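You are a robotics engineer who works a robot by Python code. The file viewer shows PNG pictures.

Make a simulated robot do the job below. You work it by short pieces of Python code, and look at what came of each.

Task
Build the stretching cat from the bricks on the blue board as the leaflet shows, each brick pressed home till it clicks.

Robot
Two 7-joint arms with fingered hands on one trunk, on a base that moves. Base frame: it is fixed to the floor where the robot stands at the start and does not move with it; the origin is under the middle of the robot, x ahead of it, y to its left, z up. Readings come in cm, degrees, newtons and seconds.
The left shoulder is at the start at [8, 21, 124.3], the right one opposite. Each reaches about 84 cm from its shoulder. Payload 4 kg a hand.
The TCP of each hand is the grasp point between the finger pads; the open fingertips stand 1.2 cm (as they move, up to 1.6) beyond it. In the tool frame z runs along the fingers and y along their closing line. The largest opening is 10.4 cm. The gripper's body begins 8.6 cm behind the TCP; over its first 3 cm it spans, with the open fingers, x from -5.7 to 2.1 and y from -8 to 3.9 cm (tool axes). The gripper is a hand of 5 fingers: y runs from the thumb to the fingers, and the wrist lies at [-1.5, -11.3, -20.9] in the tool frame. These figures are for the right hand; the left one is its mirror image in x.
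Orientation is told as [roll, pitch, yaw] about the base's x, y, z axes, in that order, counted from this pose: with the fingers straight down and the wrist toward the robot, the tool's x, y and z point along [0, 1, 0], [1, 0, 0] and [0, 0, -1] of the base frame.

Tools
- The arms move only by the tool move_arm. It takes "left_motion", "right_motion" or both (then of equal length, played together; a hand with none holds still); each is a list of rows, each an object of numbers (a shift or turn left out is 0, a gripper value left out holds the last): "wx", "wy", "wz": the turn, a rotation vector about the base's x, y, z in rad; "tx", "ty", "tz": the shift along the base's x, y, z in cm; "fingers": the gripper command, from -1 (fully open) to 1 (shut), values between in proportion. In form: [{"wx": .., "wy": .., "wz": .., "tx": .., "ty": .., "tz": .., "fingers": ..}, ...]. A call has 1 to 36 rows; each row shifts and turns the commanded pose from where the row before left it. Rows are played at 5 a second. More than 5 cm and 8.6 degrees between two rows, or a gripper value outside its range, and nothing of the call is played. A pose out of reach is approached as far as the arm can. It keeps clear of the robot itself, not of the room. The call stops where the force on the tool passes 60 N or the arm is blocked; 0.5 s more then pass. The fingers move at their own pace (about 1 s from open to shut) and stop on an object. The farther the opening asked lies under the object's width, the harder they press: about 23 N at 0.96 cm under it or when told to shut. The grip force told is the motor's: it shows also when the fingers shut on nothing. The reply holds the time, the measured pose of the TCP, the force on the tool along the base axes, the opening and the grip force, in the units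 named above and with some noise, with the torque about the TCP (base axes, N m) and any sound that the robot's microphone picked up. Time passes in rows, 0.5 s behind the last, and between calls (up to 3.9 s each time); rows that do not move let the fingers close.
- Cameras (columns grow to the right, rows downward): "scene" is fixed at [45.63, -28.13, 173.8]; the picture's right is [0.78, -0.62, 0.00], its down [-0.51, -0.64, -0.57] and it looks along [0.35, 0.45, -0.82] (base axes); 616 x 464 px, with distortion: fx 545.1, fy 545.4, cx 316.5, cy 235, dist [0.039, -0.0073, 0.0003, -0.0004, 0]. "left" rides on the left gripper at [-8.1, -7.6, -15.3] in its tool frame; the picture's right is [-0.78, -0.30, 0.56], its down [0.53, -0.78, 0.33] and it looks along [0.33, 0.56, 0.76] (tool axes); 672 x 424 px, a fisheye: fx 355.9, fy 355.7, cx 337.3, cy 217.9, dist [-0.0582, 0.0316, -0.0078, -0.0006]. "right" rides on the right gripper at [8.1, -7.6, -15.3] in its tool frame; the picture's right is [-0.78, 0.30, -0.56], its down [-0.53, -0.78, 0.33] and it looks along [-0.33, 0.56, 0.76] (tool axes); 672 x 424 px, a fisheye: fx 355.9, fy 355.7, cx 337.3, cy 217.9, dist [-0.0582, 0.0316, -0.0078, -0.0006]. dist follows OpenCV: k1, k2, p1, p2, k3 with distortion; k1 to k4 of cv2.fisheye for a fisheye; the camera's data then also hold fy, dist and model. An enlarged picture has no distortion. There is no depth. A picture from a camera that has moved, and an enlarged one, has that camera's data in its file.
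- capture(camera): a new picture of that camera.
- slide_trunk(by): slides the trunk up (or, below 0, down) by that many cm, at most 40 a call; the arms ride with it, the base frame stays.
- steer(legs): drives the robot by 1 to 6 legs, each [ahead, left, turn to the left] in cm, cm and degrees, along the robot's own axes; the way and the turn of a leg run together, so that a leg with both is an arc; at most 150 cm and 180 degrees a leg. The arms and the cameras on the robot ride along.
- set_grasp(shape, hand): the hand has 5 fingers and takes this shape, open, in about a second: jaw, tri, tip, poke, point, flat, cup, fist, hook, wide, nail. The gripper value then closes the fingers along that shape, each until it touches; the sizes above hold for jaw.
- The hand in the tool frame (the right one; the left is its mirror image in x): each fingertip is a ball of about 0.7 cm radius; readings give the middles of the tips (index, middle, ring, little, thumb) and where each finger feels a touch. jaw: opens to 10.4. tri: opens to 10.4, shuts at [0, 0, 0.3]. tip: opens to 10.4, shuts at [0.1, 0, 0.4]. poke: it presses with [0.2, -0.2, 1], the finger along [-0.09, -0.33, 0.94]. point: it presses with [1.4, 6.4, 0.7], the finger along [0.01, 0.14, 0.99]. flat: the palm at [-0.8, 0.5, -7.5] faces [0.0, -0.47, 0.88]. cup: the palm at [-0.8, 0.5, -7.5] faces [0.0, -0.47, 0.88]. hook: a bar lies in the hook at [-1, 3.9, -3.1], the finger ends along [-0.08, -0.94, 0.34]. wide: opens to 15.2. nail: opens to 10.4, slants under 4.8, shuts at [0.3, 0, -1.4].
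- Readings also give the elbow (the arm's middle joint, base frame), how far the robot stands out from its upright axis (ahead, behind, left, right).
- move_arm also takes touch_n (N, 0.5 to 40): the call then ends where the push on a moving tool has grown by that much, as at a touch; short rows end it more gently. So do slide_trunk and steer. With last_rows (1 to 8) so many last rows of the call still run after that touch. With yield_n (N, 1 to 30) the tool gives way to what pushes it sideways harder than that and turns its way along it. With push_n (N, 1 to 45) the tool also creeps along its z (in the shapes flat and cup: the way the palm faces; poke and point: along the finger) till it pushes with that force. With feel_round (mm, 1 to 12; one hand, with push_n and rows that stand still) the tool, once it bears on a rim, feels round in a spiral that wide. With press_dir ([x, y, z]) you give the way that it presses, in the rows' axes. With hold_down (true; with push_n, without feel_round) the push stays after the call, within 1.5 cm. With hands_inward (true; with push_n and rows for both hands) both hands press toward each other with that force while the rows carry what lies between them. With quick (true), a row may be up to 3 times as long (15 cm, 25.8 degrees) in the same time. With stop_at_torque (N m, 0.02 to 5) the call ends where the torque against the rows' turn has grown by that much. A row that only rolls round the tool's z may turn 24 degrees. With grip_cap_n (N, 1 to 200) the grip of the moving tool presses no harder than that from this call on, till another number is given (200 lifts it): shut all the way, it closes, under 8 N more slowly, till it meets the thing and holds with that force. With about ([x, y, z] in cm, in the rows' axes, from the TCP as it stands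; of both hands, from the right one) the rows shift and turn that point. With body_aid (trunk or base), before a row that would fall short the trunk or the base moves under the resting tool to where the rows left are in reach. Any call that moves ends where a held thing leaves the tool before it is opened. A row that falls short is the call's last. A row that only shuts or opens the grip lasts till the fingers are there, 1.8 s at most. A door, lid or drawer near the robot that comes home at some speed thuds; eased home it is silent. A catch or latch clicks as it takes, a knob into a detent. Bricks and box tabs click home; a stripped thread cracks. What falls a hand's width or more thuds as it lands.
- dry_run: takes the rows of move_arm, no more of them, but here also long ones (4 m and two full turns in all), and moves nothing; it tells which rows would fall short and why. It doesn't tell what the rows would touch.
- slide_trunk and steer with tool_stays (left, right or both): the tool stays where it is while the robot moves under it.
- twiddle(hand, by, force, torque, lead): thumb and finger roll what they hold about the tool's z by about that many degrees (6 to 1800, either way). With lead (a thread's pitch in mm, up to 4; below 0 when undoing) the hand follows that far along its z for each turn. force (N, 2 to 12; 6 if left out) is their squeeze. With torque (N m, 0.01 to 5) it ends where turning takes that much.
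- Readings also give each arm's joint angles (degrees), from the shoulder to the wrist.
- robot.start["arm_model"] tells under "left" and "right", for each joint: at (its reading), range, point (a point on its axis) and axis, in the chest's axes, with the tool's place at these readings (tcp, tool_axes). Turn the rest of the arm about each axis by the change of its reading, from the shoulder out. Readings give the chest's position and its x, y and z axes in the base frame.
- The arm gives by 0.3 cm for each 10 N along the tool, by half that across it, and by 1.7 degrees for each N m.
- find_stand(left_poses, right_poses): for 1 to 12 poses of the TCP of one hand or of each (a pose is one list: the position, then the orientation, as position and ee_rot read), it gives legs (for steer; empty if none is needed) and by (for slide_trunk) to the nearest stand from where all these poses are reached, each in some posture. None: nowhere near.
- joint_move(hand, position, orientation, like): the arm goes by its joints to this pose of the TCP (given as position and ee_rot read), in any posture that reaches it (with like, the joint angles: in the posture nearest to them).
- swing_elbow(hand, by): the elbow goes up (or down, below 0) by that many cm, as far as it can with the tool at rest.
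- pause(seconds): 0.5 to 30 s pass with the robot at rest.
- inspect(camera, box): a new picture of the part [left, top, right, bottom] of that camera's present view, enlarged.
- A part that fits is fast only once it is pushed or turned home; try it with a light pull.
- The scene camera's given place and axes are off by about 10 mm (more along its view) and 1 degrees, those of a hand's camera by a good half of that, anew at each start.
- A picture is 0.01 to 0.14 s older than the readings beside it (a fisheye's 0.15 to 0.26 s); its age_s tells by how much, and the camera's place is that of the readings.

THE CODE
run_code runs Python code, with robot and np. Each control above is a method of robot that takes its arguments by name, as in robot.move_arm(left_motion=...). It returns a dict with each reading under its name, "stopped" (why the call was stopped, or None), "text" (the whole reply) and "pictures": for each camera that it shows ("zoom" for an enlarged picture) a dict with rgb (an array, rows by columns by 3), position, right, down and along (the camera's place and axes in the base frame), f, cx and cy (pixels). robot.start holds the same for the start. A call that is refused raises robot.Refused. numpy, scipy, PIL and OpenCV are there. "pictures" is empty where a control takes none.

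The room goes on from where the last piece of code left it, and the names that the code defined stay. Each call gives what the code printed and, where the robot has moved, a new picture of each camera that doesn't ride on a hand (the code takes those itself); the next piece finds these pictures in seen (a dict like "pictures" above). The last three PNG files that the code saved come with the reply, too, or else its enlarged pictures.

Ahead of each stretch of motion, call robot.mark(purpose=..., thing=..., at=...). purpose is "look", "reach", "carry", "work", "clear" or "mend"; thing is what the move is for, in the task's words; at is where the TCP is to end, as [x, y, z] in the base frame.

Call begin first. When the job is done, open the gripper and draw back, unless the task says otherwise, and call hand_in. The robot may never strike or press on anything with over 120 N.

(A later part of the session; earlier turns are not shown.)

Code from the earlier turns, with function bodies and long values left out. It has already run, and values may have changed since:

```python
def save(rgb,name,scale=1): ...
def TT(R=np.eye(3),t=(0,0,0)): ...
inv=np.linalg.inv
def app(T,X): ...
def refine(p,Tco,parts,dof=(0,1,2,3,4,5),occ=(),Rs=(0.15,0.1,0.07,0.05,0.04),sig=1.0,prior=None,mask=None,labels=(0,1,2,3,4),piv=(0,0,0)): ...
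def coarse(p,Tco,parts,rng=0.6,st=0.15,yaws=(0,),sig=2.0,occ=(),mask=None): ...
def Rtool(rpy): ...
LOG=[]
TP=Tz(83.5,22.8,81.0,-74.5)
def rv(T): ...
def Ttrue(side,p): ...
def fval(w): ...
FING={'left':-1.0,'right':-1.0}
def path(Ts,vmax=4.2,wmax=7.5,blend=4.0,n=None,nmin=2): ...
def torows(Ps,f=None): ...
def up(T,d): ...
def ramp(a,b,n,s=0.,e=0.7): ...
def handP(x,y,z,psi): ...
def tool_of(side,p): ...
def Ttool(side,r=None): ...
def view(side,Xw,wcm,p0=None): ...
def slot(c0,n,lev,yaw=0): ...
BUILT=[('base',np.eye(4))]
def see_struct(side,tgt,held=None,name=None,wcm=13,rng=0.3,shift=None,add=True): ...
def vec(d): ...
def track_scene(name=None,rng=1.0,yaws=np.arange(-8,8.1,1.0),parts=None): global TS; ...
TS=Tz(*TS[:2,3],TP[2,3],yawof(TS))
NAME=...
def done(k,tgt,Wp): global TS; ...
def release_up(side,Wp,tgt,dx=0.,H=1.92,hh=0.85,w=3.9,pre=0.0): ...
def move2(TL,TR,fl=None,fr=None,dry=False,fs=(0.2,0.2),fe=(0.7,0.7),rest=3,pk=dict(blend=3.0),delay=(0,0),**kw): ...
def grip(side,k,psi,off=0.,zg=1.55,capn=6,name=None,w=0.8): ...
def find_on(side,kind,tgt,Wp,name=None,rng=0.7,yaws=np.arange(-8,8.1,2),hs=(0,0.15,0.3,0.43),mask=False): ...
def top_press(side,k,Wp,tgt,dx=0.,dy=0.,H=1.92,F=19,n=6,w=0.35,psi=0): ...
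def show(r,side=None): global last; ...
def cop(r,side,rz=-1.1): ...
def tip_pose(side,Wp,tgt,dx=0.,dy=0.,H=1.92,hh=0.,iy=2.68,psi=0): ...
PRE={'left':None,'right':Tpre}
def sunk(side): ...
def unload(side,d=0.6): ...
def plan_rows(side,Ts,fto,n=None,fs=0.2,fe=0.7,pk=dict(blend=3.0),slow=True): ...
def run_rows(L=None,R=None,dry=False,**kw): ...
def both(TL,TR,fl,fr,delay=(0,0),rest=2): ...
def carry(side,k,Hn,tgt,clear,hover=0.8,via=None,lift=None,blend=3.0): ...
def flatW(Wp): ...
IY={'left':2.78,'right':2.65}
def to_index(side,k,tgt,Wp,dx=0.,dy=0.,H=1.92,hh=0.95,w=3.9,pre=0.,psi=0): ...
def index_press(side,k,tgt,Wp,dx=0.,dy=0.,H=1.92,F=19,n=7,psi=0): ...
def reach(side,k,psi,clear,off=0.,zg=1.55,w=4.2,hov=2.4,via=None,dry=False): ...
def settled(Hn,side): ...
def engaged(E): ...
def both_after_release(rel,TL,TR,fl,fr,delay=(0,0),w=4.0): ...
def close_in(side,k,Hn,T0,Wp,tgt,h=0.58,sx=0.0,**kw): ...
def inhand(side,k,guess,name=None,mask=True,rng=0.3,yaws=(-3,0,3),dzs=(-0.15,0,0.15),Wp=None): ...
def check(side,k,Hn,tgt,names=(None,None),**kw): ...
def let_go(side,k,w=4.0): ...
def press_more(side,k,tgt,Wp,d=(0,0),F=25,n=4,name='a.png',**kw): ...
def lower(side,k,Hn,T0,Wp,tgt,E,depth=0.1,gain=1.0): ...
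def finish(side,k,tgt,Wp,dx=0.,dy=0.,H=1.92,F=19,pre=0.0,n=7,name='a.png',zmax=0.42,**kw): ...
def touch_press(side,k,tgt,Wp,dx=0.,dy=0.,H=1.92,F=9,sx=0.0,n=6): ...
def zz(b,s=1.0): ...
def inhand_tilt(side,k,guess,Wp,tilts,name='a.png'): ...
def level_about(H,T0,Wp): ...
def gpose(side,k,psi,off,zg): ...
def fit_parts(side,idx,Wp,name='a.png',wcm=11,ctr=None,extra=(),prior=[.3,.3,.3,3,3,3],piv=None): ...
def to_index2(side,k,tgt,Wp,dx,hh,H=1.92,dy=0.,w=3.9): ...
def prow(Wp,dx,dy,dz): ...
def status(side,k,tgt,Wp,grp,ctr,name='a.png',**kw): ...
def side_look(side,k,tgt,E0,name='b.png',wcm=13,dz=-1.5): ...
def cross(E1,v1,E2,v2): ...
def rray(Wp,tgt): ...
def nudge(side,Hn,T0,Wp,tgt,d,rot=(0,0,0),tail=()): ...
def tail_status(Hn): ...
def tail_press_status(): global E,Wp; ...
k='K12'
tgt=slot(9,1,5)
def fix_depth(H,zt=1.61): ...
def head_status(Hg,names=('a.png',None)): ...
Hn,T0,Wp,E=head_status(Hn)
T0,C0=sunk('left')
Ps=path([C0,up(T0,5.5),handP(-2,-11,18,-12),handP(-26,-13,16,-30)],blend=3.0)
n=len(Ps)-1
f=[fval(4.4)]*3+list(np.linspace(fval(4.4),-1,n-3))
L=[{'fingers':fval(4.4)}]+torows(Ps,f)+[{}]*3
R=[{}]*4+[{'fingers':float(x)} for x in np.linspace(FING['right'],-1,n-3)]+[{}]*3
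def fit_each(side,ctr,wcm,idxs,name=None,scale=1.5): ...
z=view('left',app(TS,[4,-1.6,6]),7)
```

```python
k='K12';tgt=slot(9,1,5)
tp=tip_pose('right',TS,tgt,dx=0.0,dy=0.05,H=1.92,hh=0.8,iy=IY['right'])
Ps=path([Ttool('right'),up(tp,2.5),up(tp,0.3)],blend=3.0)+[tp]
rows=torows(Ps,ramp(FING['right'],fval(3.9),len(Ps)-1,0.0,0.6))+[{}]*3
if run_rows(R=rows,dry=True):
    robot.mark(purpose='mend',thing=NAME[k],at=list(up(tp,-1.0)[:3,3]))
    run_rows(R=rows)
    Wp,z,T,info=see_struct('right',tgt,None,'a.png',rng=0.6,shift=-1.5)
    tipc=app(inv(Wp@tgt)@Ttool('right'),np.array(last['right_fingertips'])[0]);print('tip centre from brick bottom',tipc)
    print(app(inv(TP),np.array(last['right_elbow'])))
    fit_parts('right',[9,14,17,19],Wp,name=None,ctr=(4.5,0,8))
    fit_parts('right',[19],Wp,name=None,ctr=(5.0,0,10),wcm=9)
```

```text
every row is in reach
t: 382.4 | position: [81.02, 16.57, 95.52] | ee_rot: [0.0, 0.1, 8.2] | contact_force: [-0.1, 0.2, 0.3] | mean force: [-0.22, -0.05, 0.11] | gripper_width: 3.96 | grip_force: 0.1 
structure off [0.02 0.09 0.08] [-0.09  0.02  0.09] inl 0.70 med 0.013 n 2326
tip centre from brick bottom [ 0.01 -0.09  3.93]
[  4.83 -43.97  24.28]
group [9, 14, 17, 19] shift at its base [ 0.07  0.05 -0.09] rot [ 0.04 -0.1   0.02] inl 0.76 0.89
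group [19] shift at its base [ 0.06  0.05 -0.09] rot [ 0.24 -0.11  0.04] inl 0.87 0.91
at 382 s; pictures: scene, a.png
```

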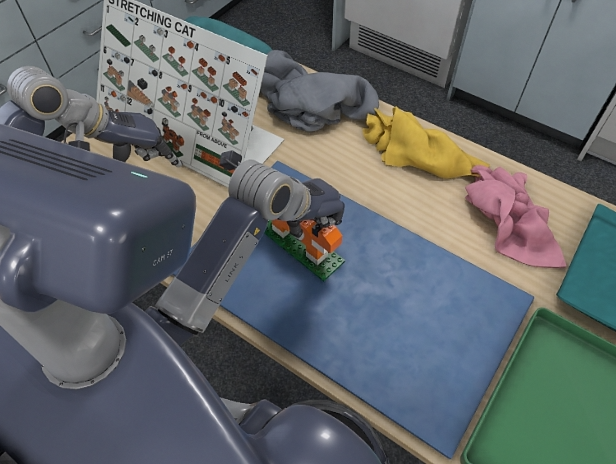

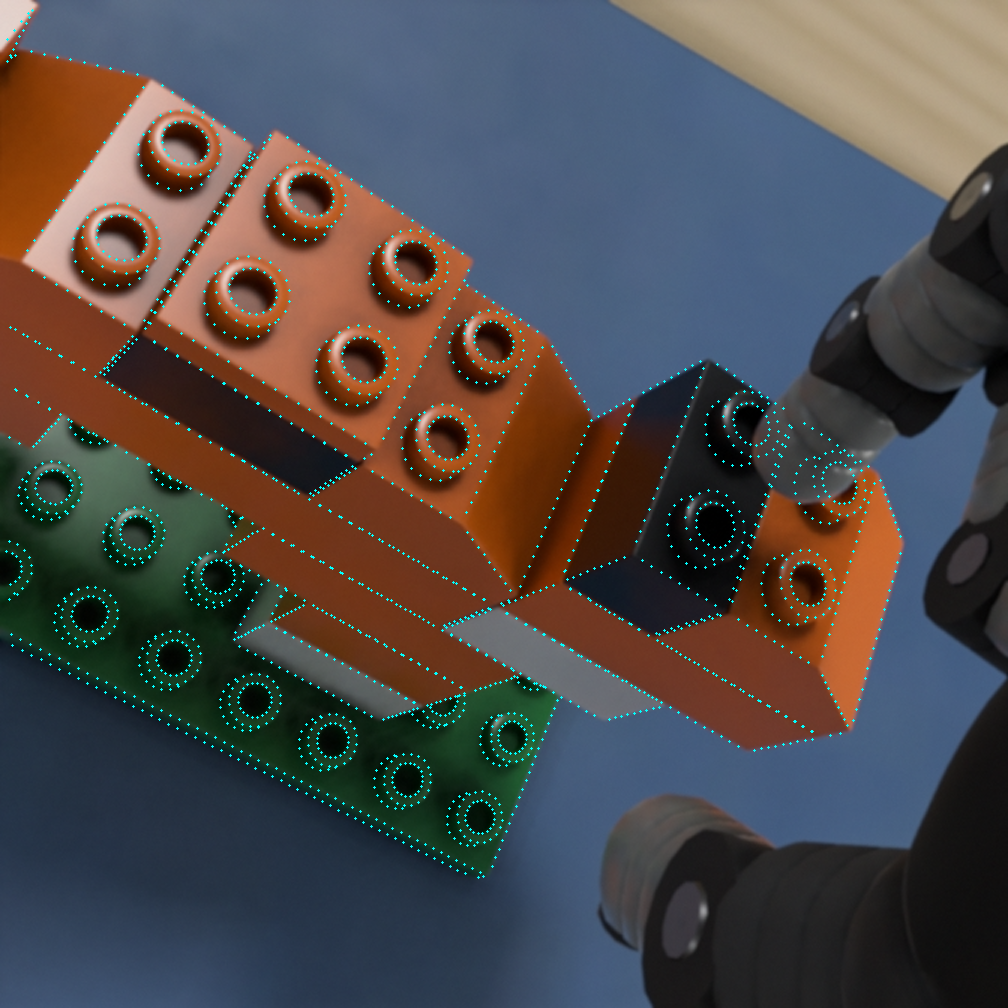

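```python
PRE['right']=Ttool('right').copy()
r=show(robot.move_arm(right_motion=[prow(Wp,0.02,0.04,-0.45),prow(Wp,0.0,0,-0.4)]+[{}]*5,push_n=11),'right')
print(TS[:3,:3].T@np.array(last['right_contact_force']),TS[:3,:3].T@np.array(last['right_mean force']))
Wp,z,T,info=see_struct('right',tgt,None,'a.png',rng=0.6,shift=-1.5)
tipc=app(inv(Wp@tgt)@Ttool('right'),np.array(last['right_fingertips'])[0]);print('tip centre from brick bottom',tipc)
fit_parts('right',[9,14,17,19],Wp,name=None,ctr=(4.5,0,8))
fit_parts('right',[19],Wp,name=None,ctr=(5.0,0,10),wcm=9)
fit_parts('left',[8,13,15,18],TS,name=None,ctr=(-5,0,9),wcm=14)
```

```text
t: 384.2 | position: [81.05, 16.57, 94.13] | ee_rot: [0.3, -0.7, 8.3] | contact_force: [-1.2, -0.6, 11.5] | mean force: [-0.34, 0.11, 12.08] | gripper_width: 3.76 | grip_force: 0.1 | touch: [[0.0, 2.6, 0.87], -, -, -, -] 
[ 0.42 -1.27 11.5 ] [-0.16 -0.32 12.08]
structure off [-0.   -0.01  0.  ] [-0.21 -0.02  0.03] inl 0.69 med 0.013 n 2272
tip centre from brick bottom [-0.01 -0.27  2.74]
group [9, 14, 17, 19] shift at its base [ 0.07  0.05 -0.09] rot [-0.02 -0.07  0.03] inl 0.76 0.91
group [19] shift at its base [ 0.06  0.05 -0.09] rot [ 0.26 -0.17  0.07] inl 0.87 0.94
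group [8, 13, 15, 18] shift at its base [0.03 0.05 0.01] rot [ 0.4   0.7  -0.31] inl 0.86 0.92
at 384 s; pictures: scene, a.png
```

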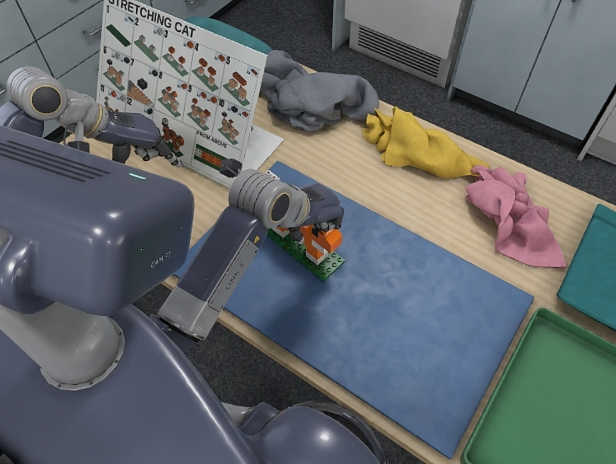

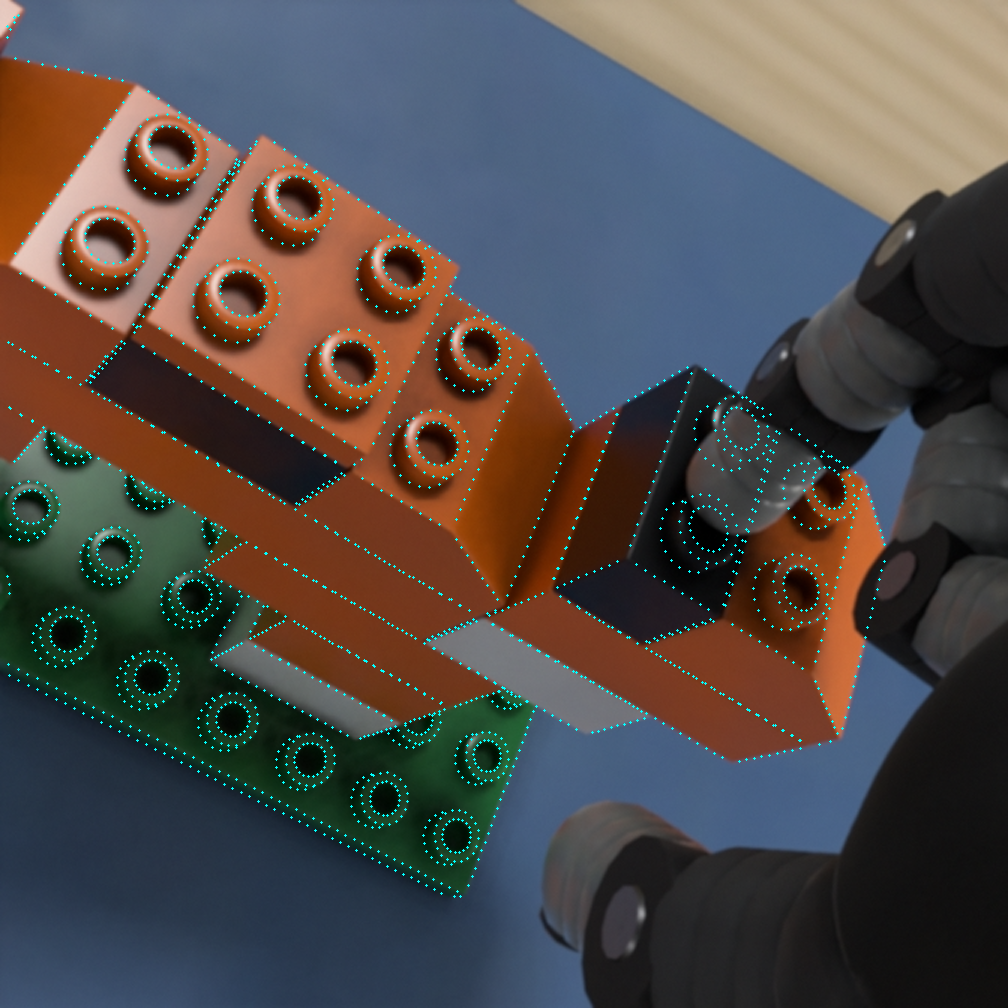

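```python
k='W4';tgt=slot(0,2,6)
T0=Ttool('right');C=T0.copy();C[:3,:3]=flatW(Wp)[:3,:3]@Rtool([0,0,90]);C[2,3]+=0.45
tp=tip_pose('right',TS,tgt,dx=-1.8,dy=0.08,H=1.92,hh=0.75,iy=IY['right'])
Ps=path([C,up(C,TP[2,3]+17.6-C[2,3]),up(tp,1.3),up(tp,0.3)],blend=2.0)+[tp]
rows=[{'tz':0.25},{'tz':0.3},{'tz':0.3}]+torows(Ps)+[{}]*3
if run_rows(R=rows,dry=True):
    robot.mark(purpose='mend',thing='tail of the cat',at=list(up(tp,-1.0)[:3,3]))
    run_rows(R=rows);PRE['right']=None
    def tail_state(name='a.png'):
        global Wp
        F=TS[:3,:3].T@np.array(last['right_contact_force']);Fm=last.get('right_mean force');Fm=TS[:3,:3].T@np.array(Fm) if Fm is not None else F
        print('F',F.round(1),'mean',Fm.round(2),'ratio %.2f'%(-Fm[0]/max(Fm[2],0.5)),'heard',last.get('heard'))
        Wp,z,T,info=see_struct('right',tgt,None,None,rng=0.6,shift=0.5)
        E=find_on('right','22',tgt,Wp,name,mask=True,rng=0.25,yaws=(0,),hs=(0,0.1))
        print('tip centre from brick bottom',app(inv(Wp@tgt@TT(t=E[:3,3]))@Ttool('right'),np.array(last['right_fingertips'])[0])+[-0.04,-0.03,0.04])
        fit_parts('left',[8,13,15,18],TS,name='b.png',ctr=(-5,0,9),wcm=14)
    tail_state()
```

```text
every row is in reach
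t: 387.0 | position: [79.01, 31.86, 96.95] | ee_rot: [0.0, 0.0, 7.7] | contact_force: [-0.4, -0.7, -0.3] | mean force: [0.2, 0.42, -0.05] | gripper_width: 3.78 | grip_force: 0.1 
F [ 0.6 -0.5 -0.3] mean [-0.39  0.26 -0.05] ratio 0.77 heard None
structure off [-0.04  0.12  0.14] [-0.05  0.5   0.21] inl 0.70 med 0.013 n 1479
>> brick on slot [-0.02 -0.02  0.05] [ 0.49  0.09 -0.16] inl 0.83 med 0.004 [3.63 3.63]
tip centre from brick bottom [-2.    0.03  3.4 ]
group [8, 13, 15, 18] shift at its base [ 0.03  0.07 -0.01] rot [ 0.24  0.74 -0.33] inl 0.84 0.64
at 387 s; pictures: scene, a.png, b.png
```

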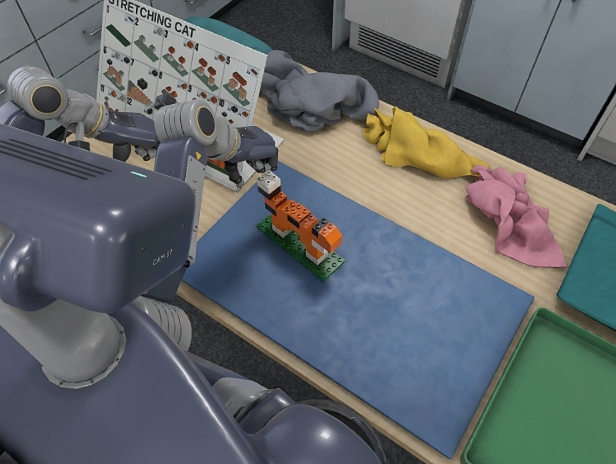

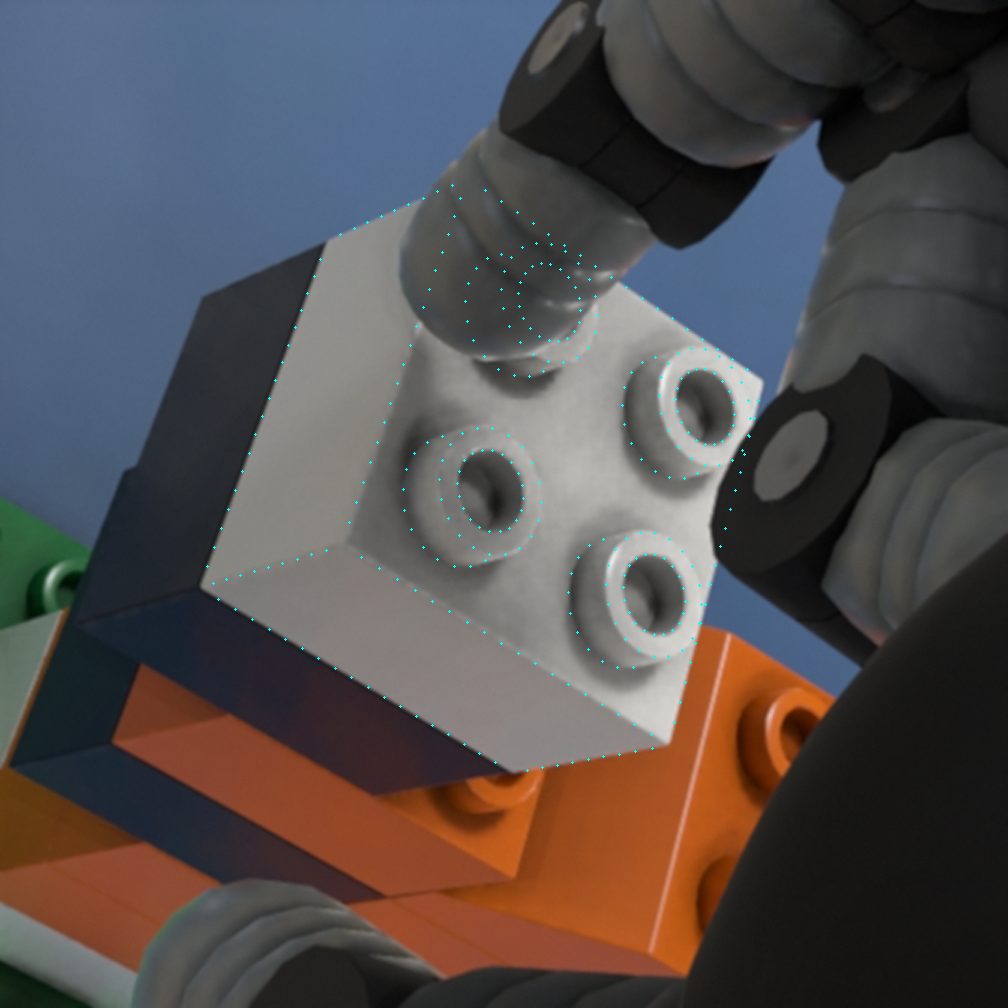

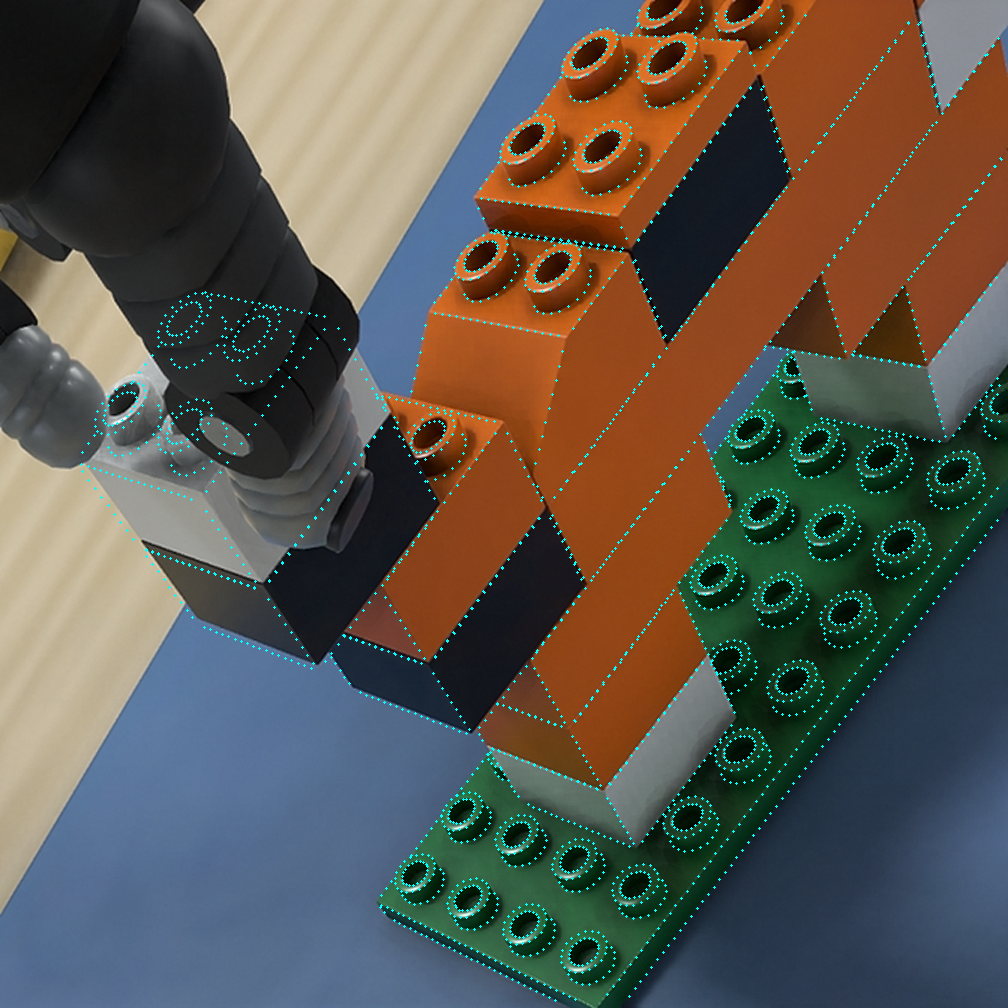

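```python
r=show(robot.move_arm(right_motion=[prow(Wp,0.4,-0.08,-0.1),prow(Wp,0.15,0,-0.24),{},{},{}]),'right')
tail_state()
```

```text
t: 388.1 | position: [78.9, 31.21, 96.74] | ee_rot: [0.0, 0.0, 7.7] | contact_force: [0.4, 0.0, -0.3] | mean force: [0.16, -0.19, 0.24] | gripper_width: 3.78 | grip_force: 0.1 
F [ 0.1  0.4 -0.3] mean [0.21 0.13 0.24] ratio -0.42 heard None
structure off [-0.06  0.14  0.06] [-0.11  0.6   0.07] inl 0.71 med 0.013 n 1553
>> brick on slot [-0.02 -0.03  0.06] [ 0.44  0.02 -0.24] inl 0.88 med 0.003 [3.67 3.67]
tip centre from brick bottom [-1.33 -0.09  3.14]
group [8, 13, 15, 18] shift at its base [0.02 0.05 0.02] rot [ 0.35  0.72 -0.32] inl 0.85 0.65
at 388 s; pictures: scene, a.png, b.png
```

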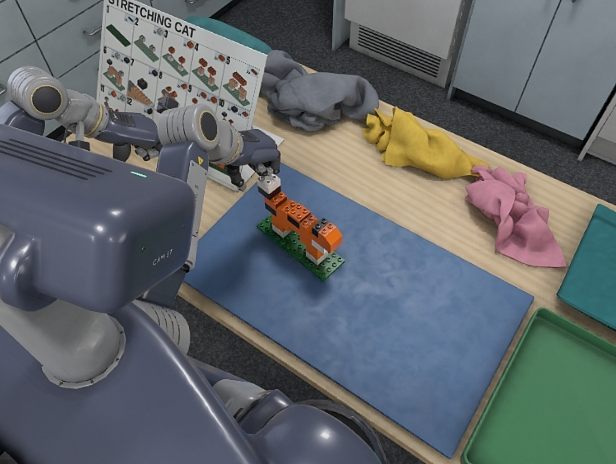

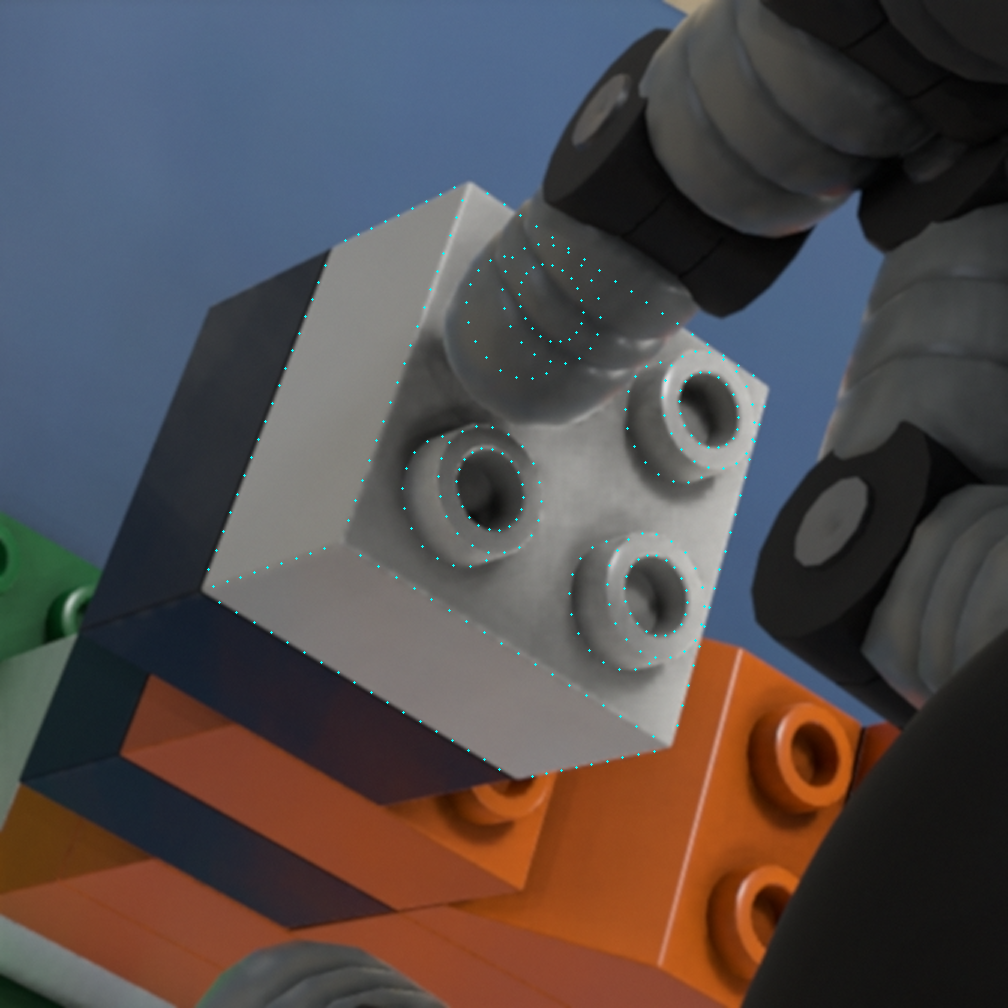

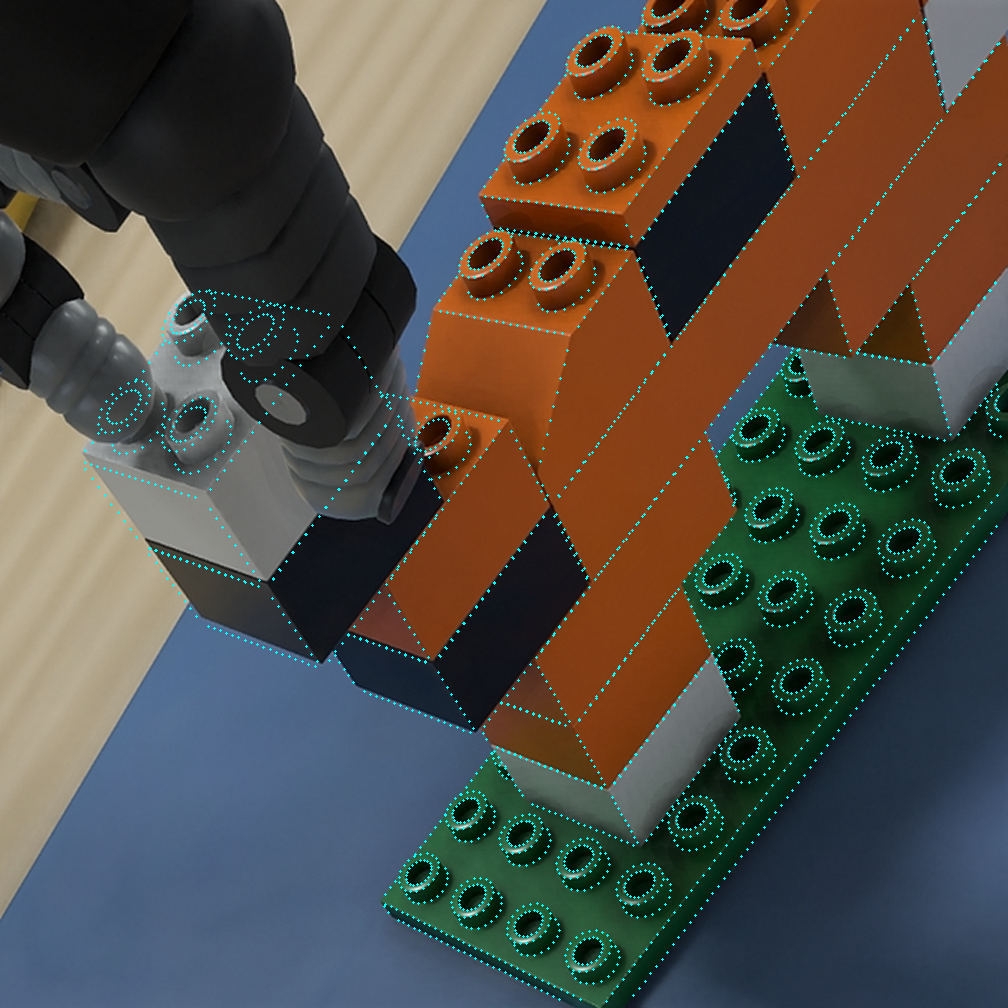

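```python
r=show(robot.move_arm(right_motion=[prow(Wp,0.04,0.04,-0.24),prow(Wp,0.08,0,-0.16),prow(Wp,0.07,0,-0.16),prow(Wp,0.05,0,-0.16),{},{},{}]),'right')
tail_state()
```

```text
t: 389.6 | position: [79.02, 31.03, 96.22] | ee_rot: [0.0, -0.2, 7.8] | contact_force: [-0.3, 0.0, 2.9] | mean force: [-0.17, 0.95, 2.93] | gripper_width: 4.06 | grip_force: 0.1 | touch: [[-0.25, 2.85, 0.86], -, -, -, -] | heard: click 
F [-0.  -0.3  2.9] mean [-0.96 -0.03  2.93] ratio 0.33 heard click
structure off [ 0.16 -0.   -0.01] [-0.16  0.55  0.17] inl 0.70 med 0.013 n 1553
>> brick on slot [-0.02 -0.03  0.06] [ 0.41  0.16 -0.15] inl 0.84 med 0.002 [3.63 3.63]
tip centre from brick bottom [-1.21 -0.13  2.82]
group [8, 13, 15, 18] shift at its base [0.02 0.05 0.  ] rot [ 0.42  0.77 -0.28] inl 0.85 0.64
at 390 s; pictures: scene, a.png, b.png
```

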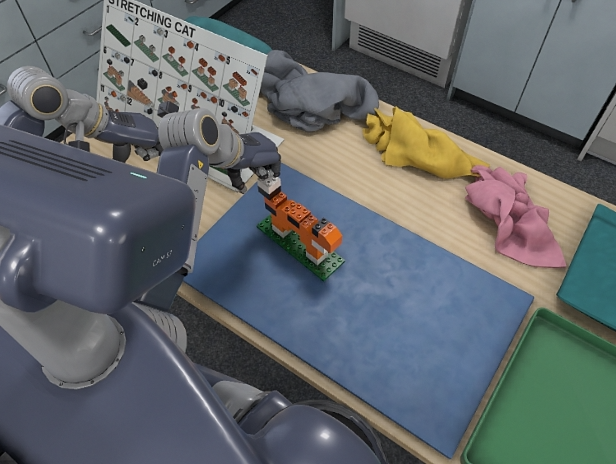

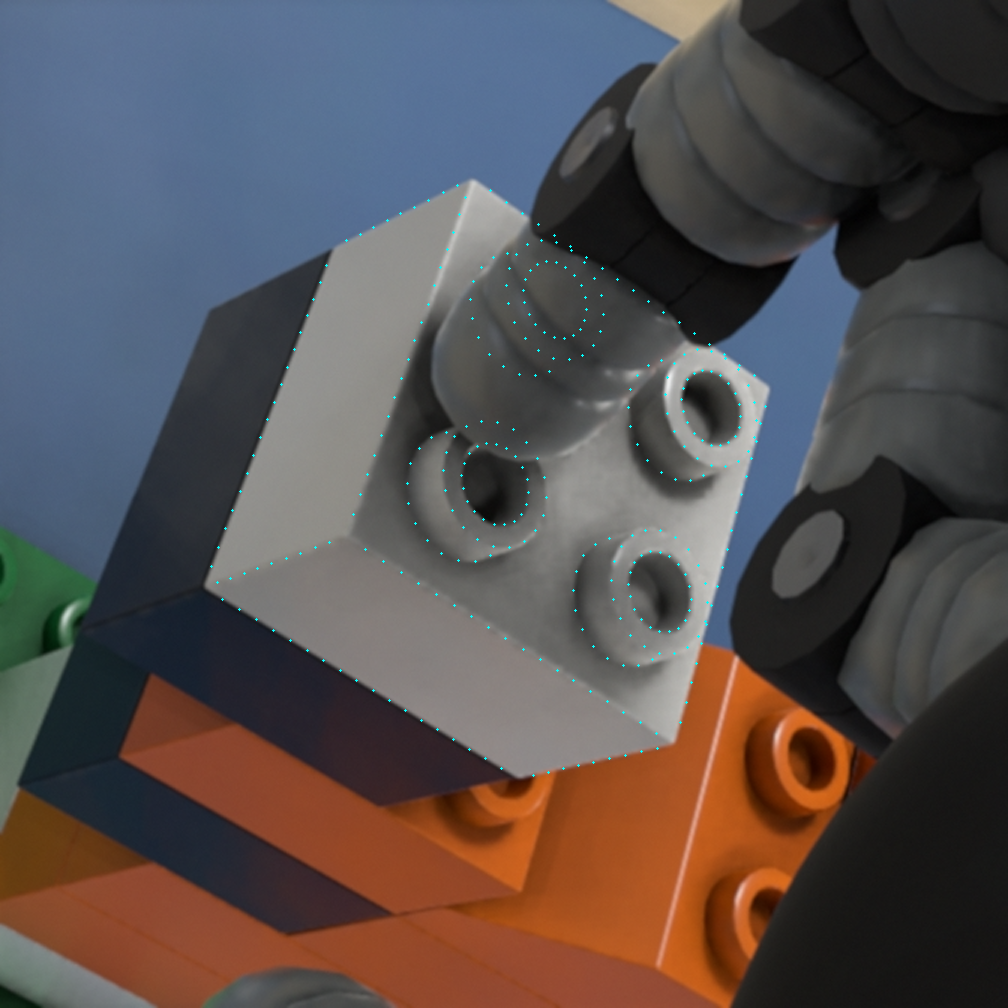

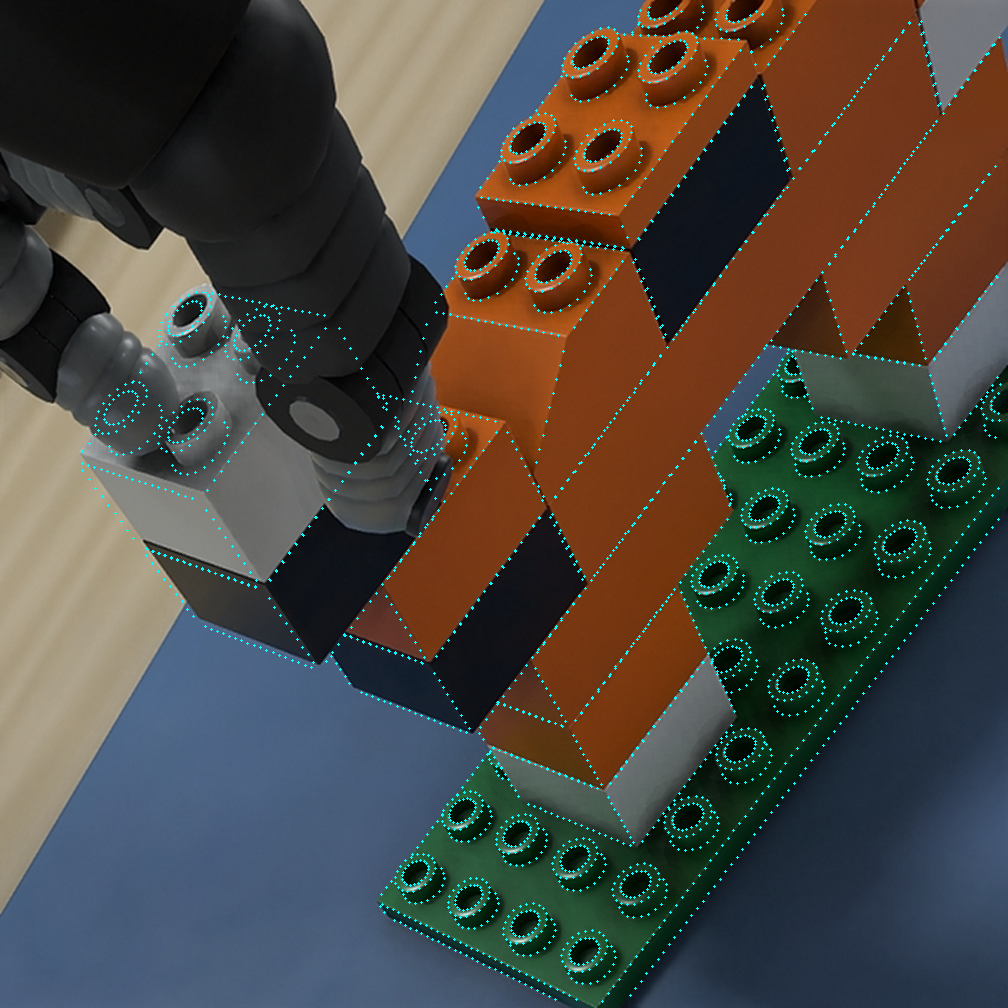

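```python
r=show(robot.move_arm(right_motion=[prow(Wp,0.07,0.015,-0.2),prow(Wp,0.06,0.015,-0.2),{},{},{}]),'right')
tail_state()
```

```text
t: 391.0 | position: [79.05, 31.06, 96.18] | ee_rot: [0.3, -0.8, 8.2] | contact_force: [-1.3, 3.6, 9.7] | mean force: [-0.46, 2.95, 8.93] | gripper_width: 3.76 | grip_force: 0.0 | touch: [[0.1, 2.73, 1.01], -, -, -, -] 
F [-3.7 -0.8  9.7] mean [-2.99 -0.04  8.93] ratio 0.33 heard None
structure off [-0.1   0.12 -0.02] [-0.08  0.23  0.15] inl 0.74 med 0.012 n 1491
>> brick on slot [ 0.   -0.01  0.02] [ 0.12 -0.03 -0.01] inl 0.80 med 0.003 [3.46 3.46]
tip centre from brick bottom [-1.01 -0.15  2.63]
group [8, 13, 15, 18] shift at its base [ 0.03  0.05 -0.03] rot [ 0.06  0.2  -0.23] inl 0.84 0.65
at 391 s; pictures: scene, a.png, b.png
```

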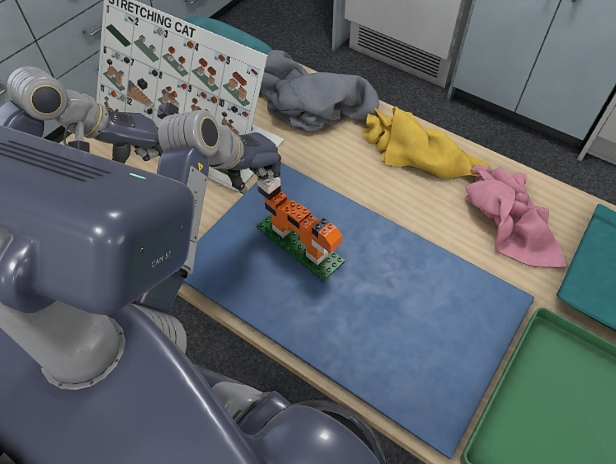

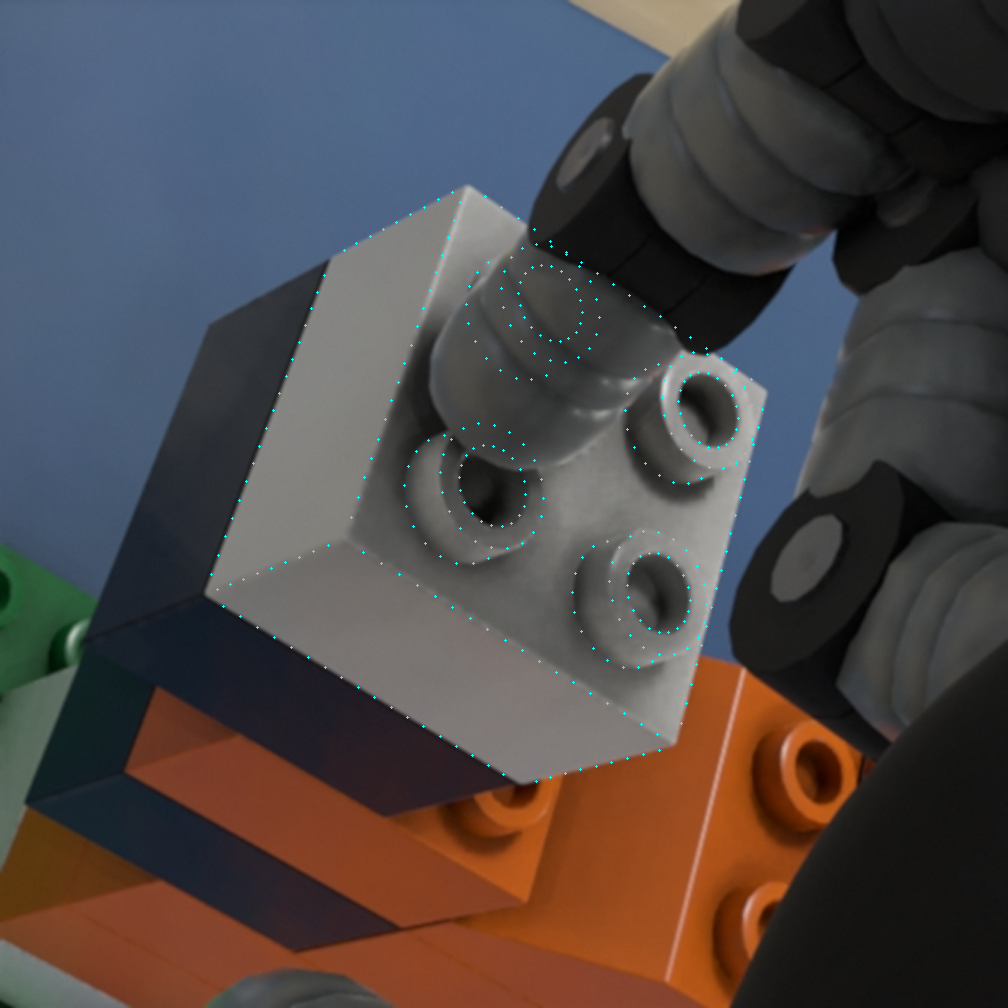

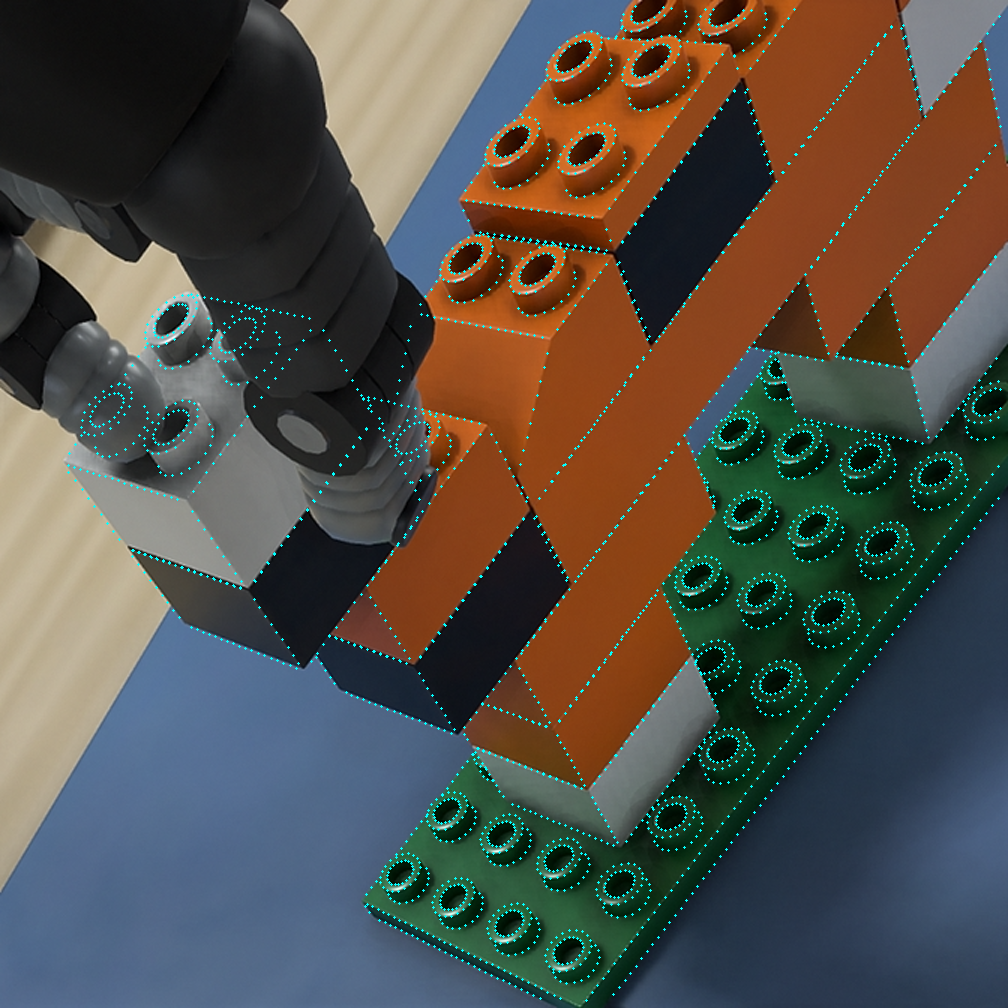

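```python
r=show(robot.move_arm(right_motion=[prow(Wp,-0.05,0.0,0.15),prow(Wp,-0.05,0.0,0.15),{},{},{},{}]),'right')
tail_state()
```

```text
t: 392.3 | position: [78.92, 31.01, 96.19] | ee_rot: [0.1, -0.5, 8.1] | contact_force: [-0.6, 3.8, 5.0] | mean force: [-0.32, 3.33, 5.28] | gripper_width: 3.94 | grip_force: 0.0 | touch: [[-0.1, 2.91, 0.93], -, -, -, -] 
F [-3.8 -0.1  5. ] mean [-3.34  0.16  5.28] ratio 0.63 heard None
structure off [0.06 0.11 0.05] [-0.13  0.23  0.07] inl 0.76 med 0.011 n 1516
>> brick on slot [-0.   -0.01  0.02] [ 0.2   0.02 -0.03] inl 0.84 med 0.003 [3.63 3.63]
tip centre from brick bottom [-1.14 -0.18  2.67]
group [8, 13, 15, 18] shift at its base [ 0.02  0.05 -0.02] rot [ 0.09  0.27 -0.22] inl 0.84 0.65
at 392 s; pictures: scene, a.png, b.png
```

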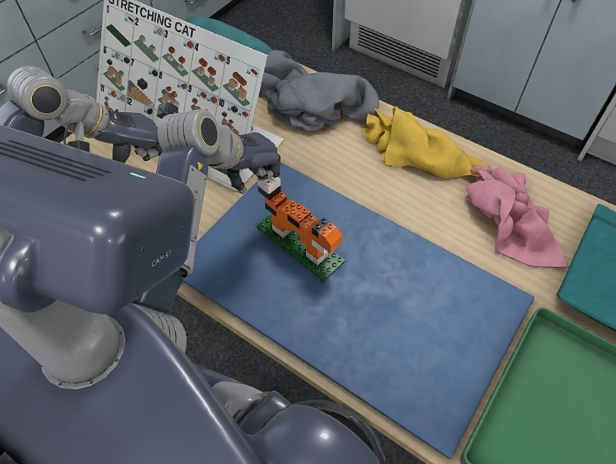

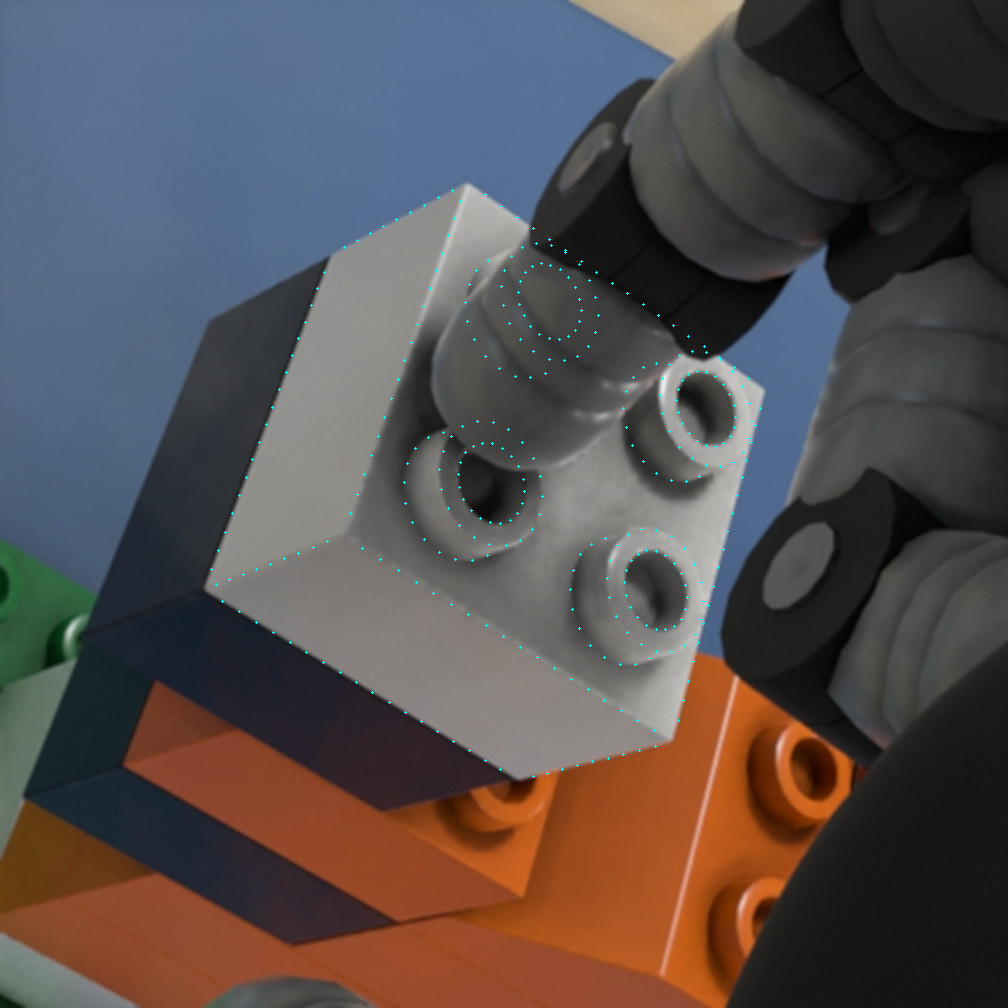

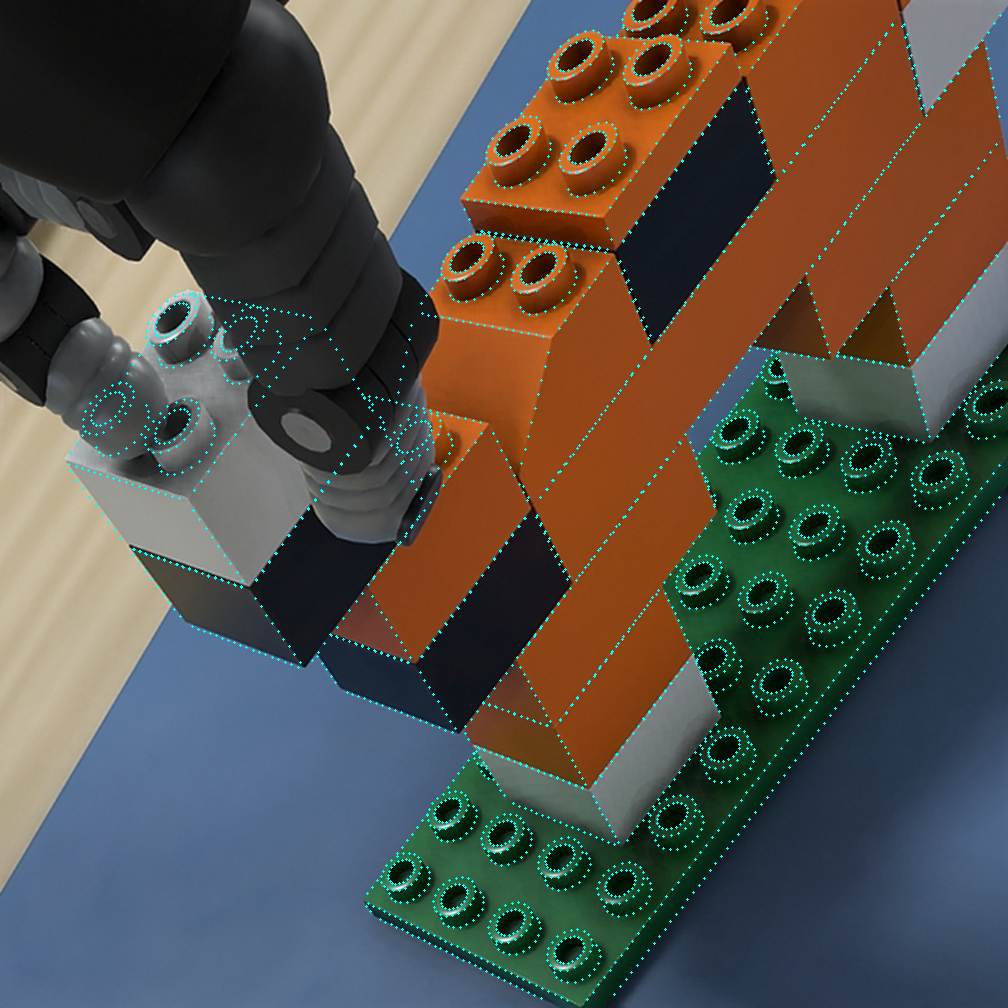

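```python
r=show(robot.move_arm(right_motion=[prow(Wp,-0.08,0.0,0.03),prow(Wp,-0.07,0.0,0.04),{},{},{},{}]),'right')
tail_state()
```

```text
t: 393.7 | position: [78.94, 31.09, 96.06] | ee_rot: [-0.2, -0.2, 7.8] | contact_force: [-1.2, -0.3, 1.9] | mean force: [-0.35, 1.08, 4.27] | gripper_width: 4.06 | grip_force: 0.0 | touch: [[-0.15, 2.75, 0.83], -, -, -, -] 
F [ 0.1 -1.2  1.9] mean [-1.12 -0.19  4.27] ratio 0.26 heard None
structure off [ 0.02  0.12 -0.01] [-0.17  0.06  0.05] inl 0.73 med 0.012 n 1520
>> brick on slot [ 0.   -0.01  0.01] [ 0.15 -0.04 -0.04] inl 0.83 med 0.004 [3.61 3.61]
tip centre from brick bottom [-1.02 -0.16  2.75]
group [8, 13, 15, 18] shift at its base [ 0.02  0.04 -0.01] rot [ 0.09  0.2  -0.26] inl 0.85 0.64
at 394 s; pictures: scene, a.png, b.png
```

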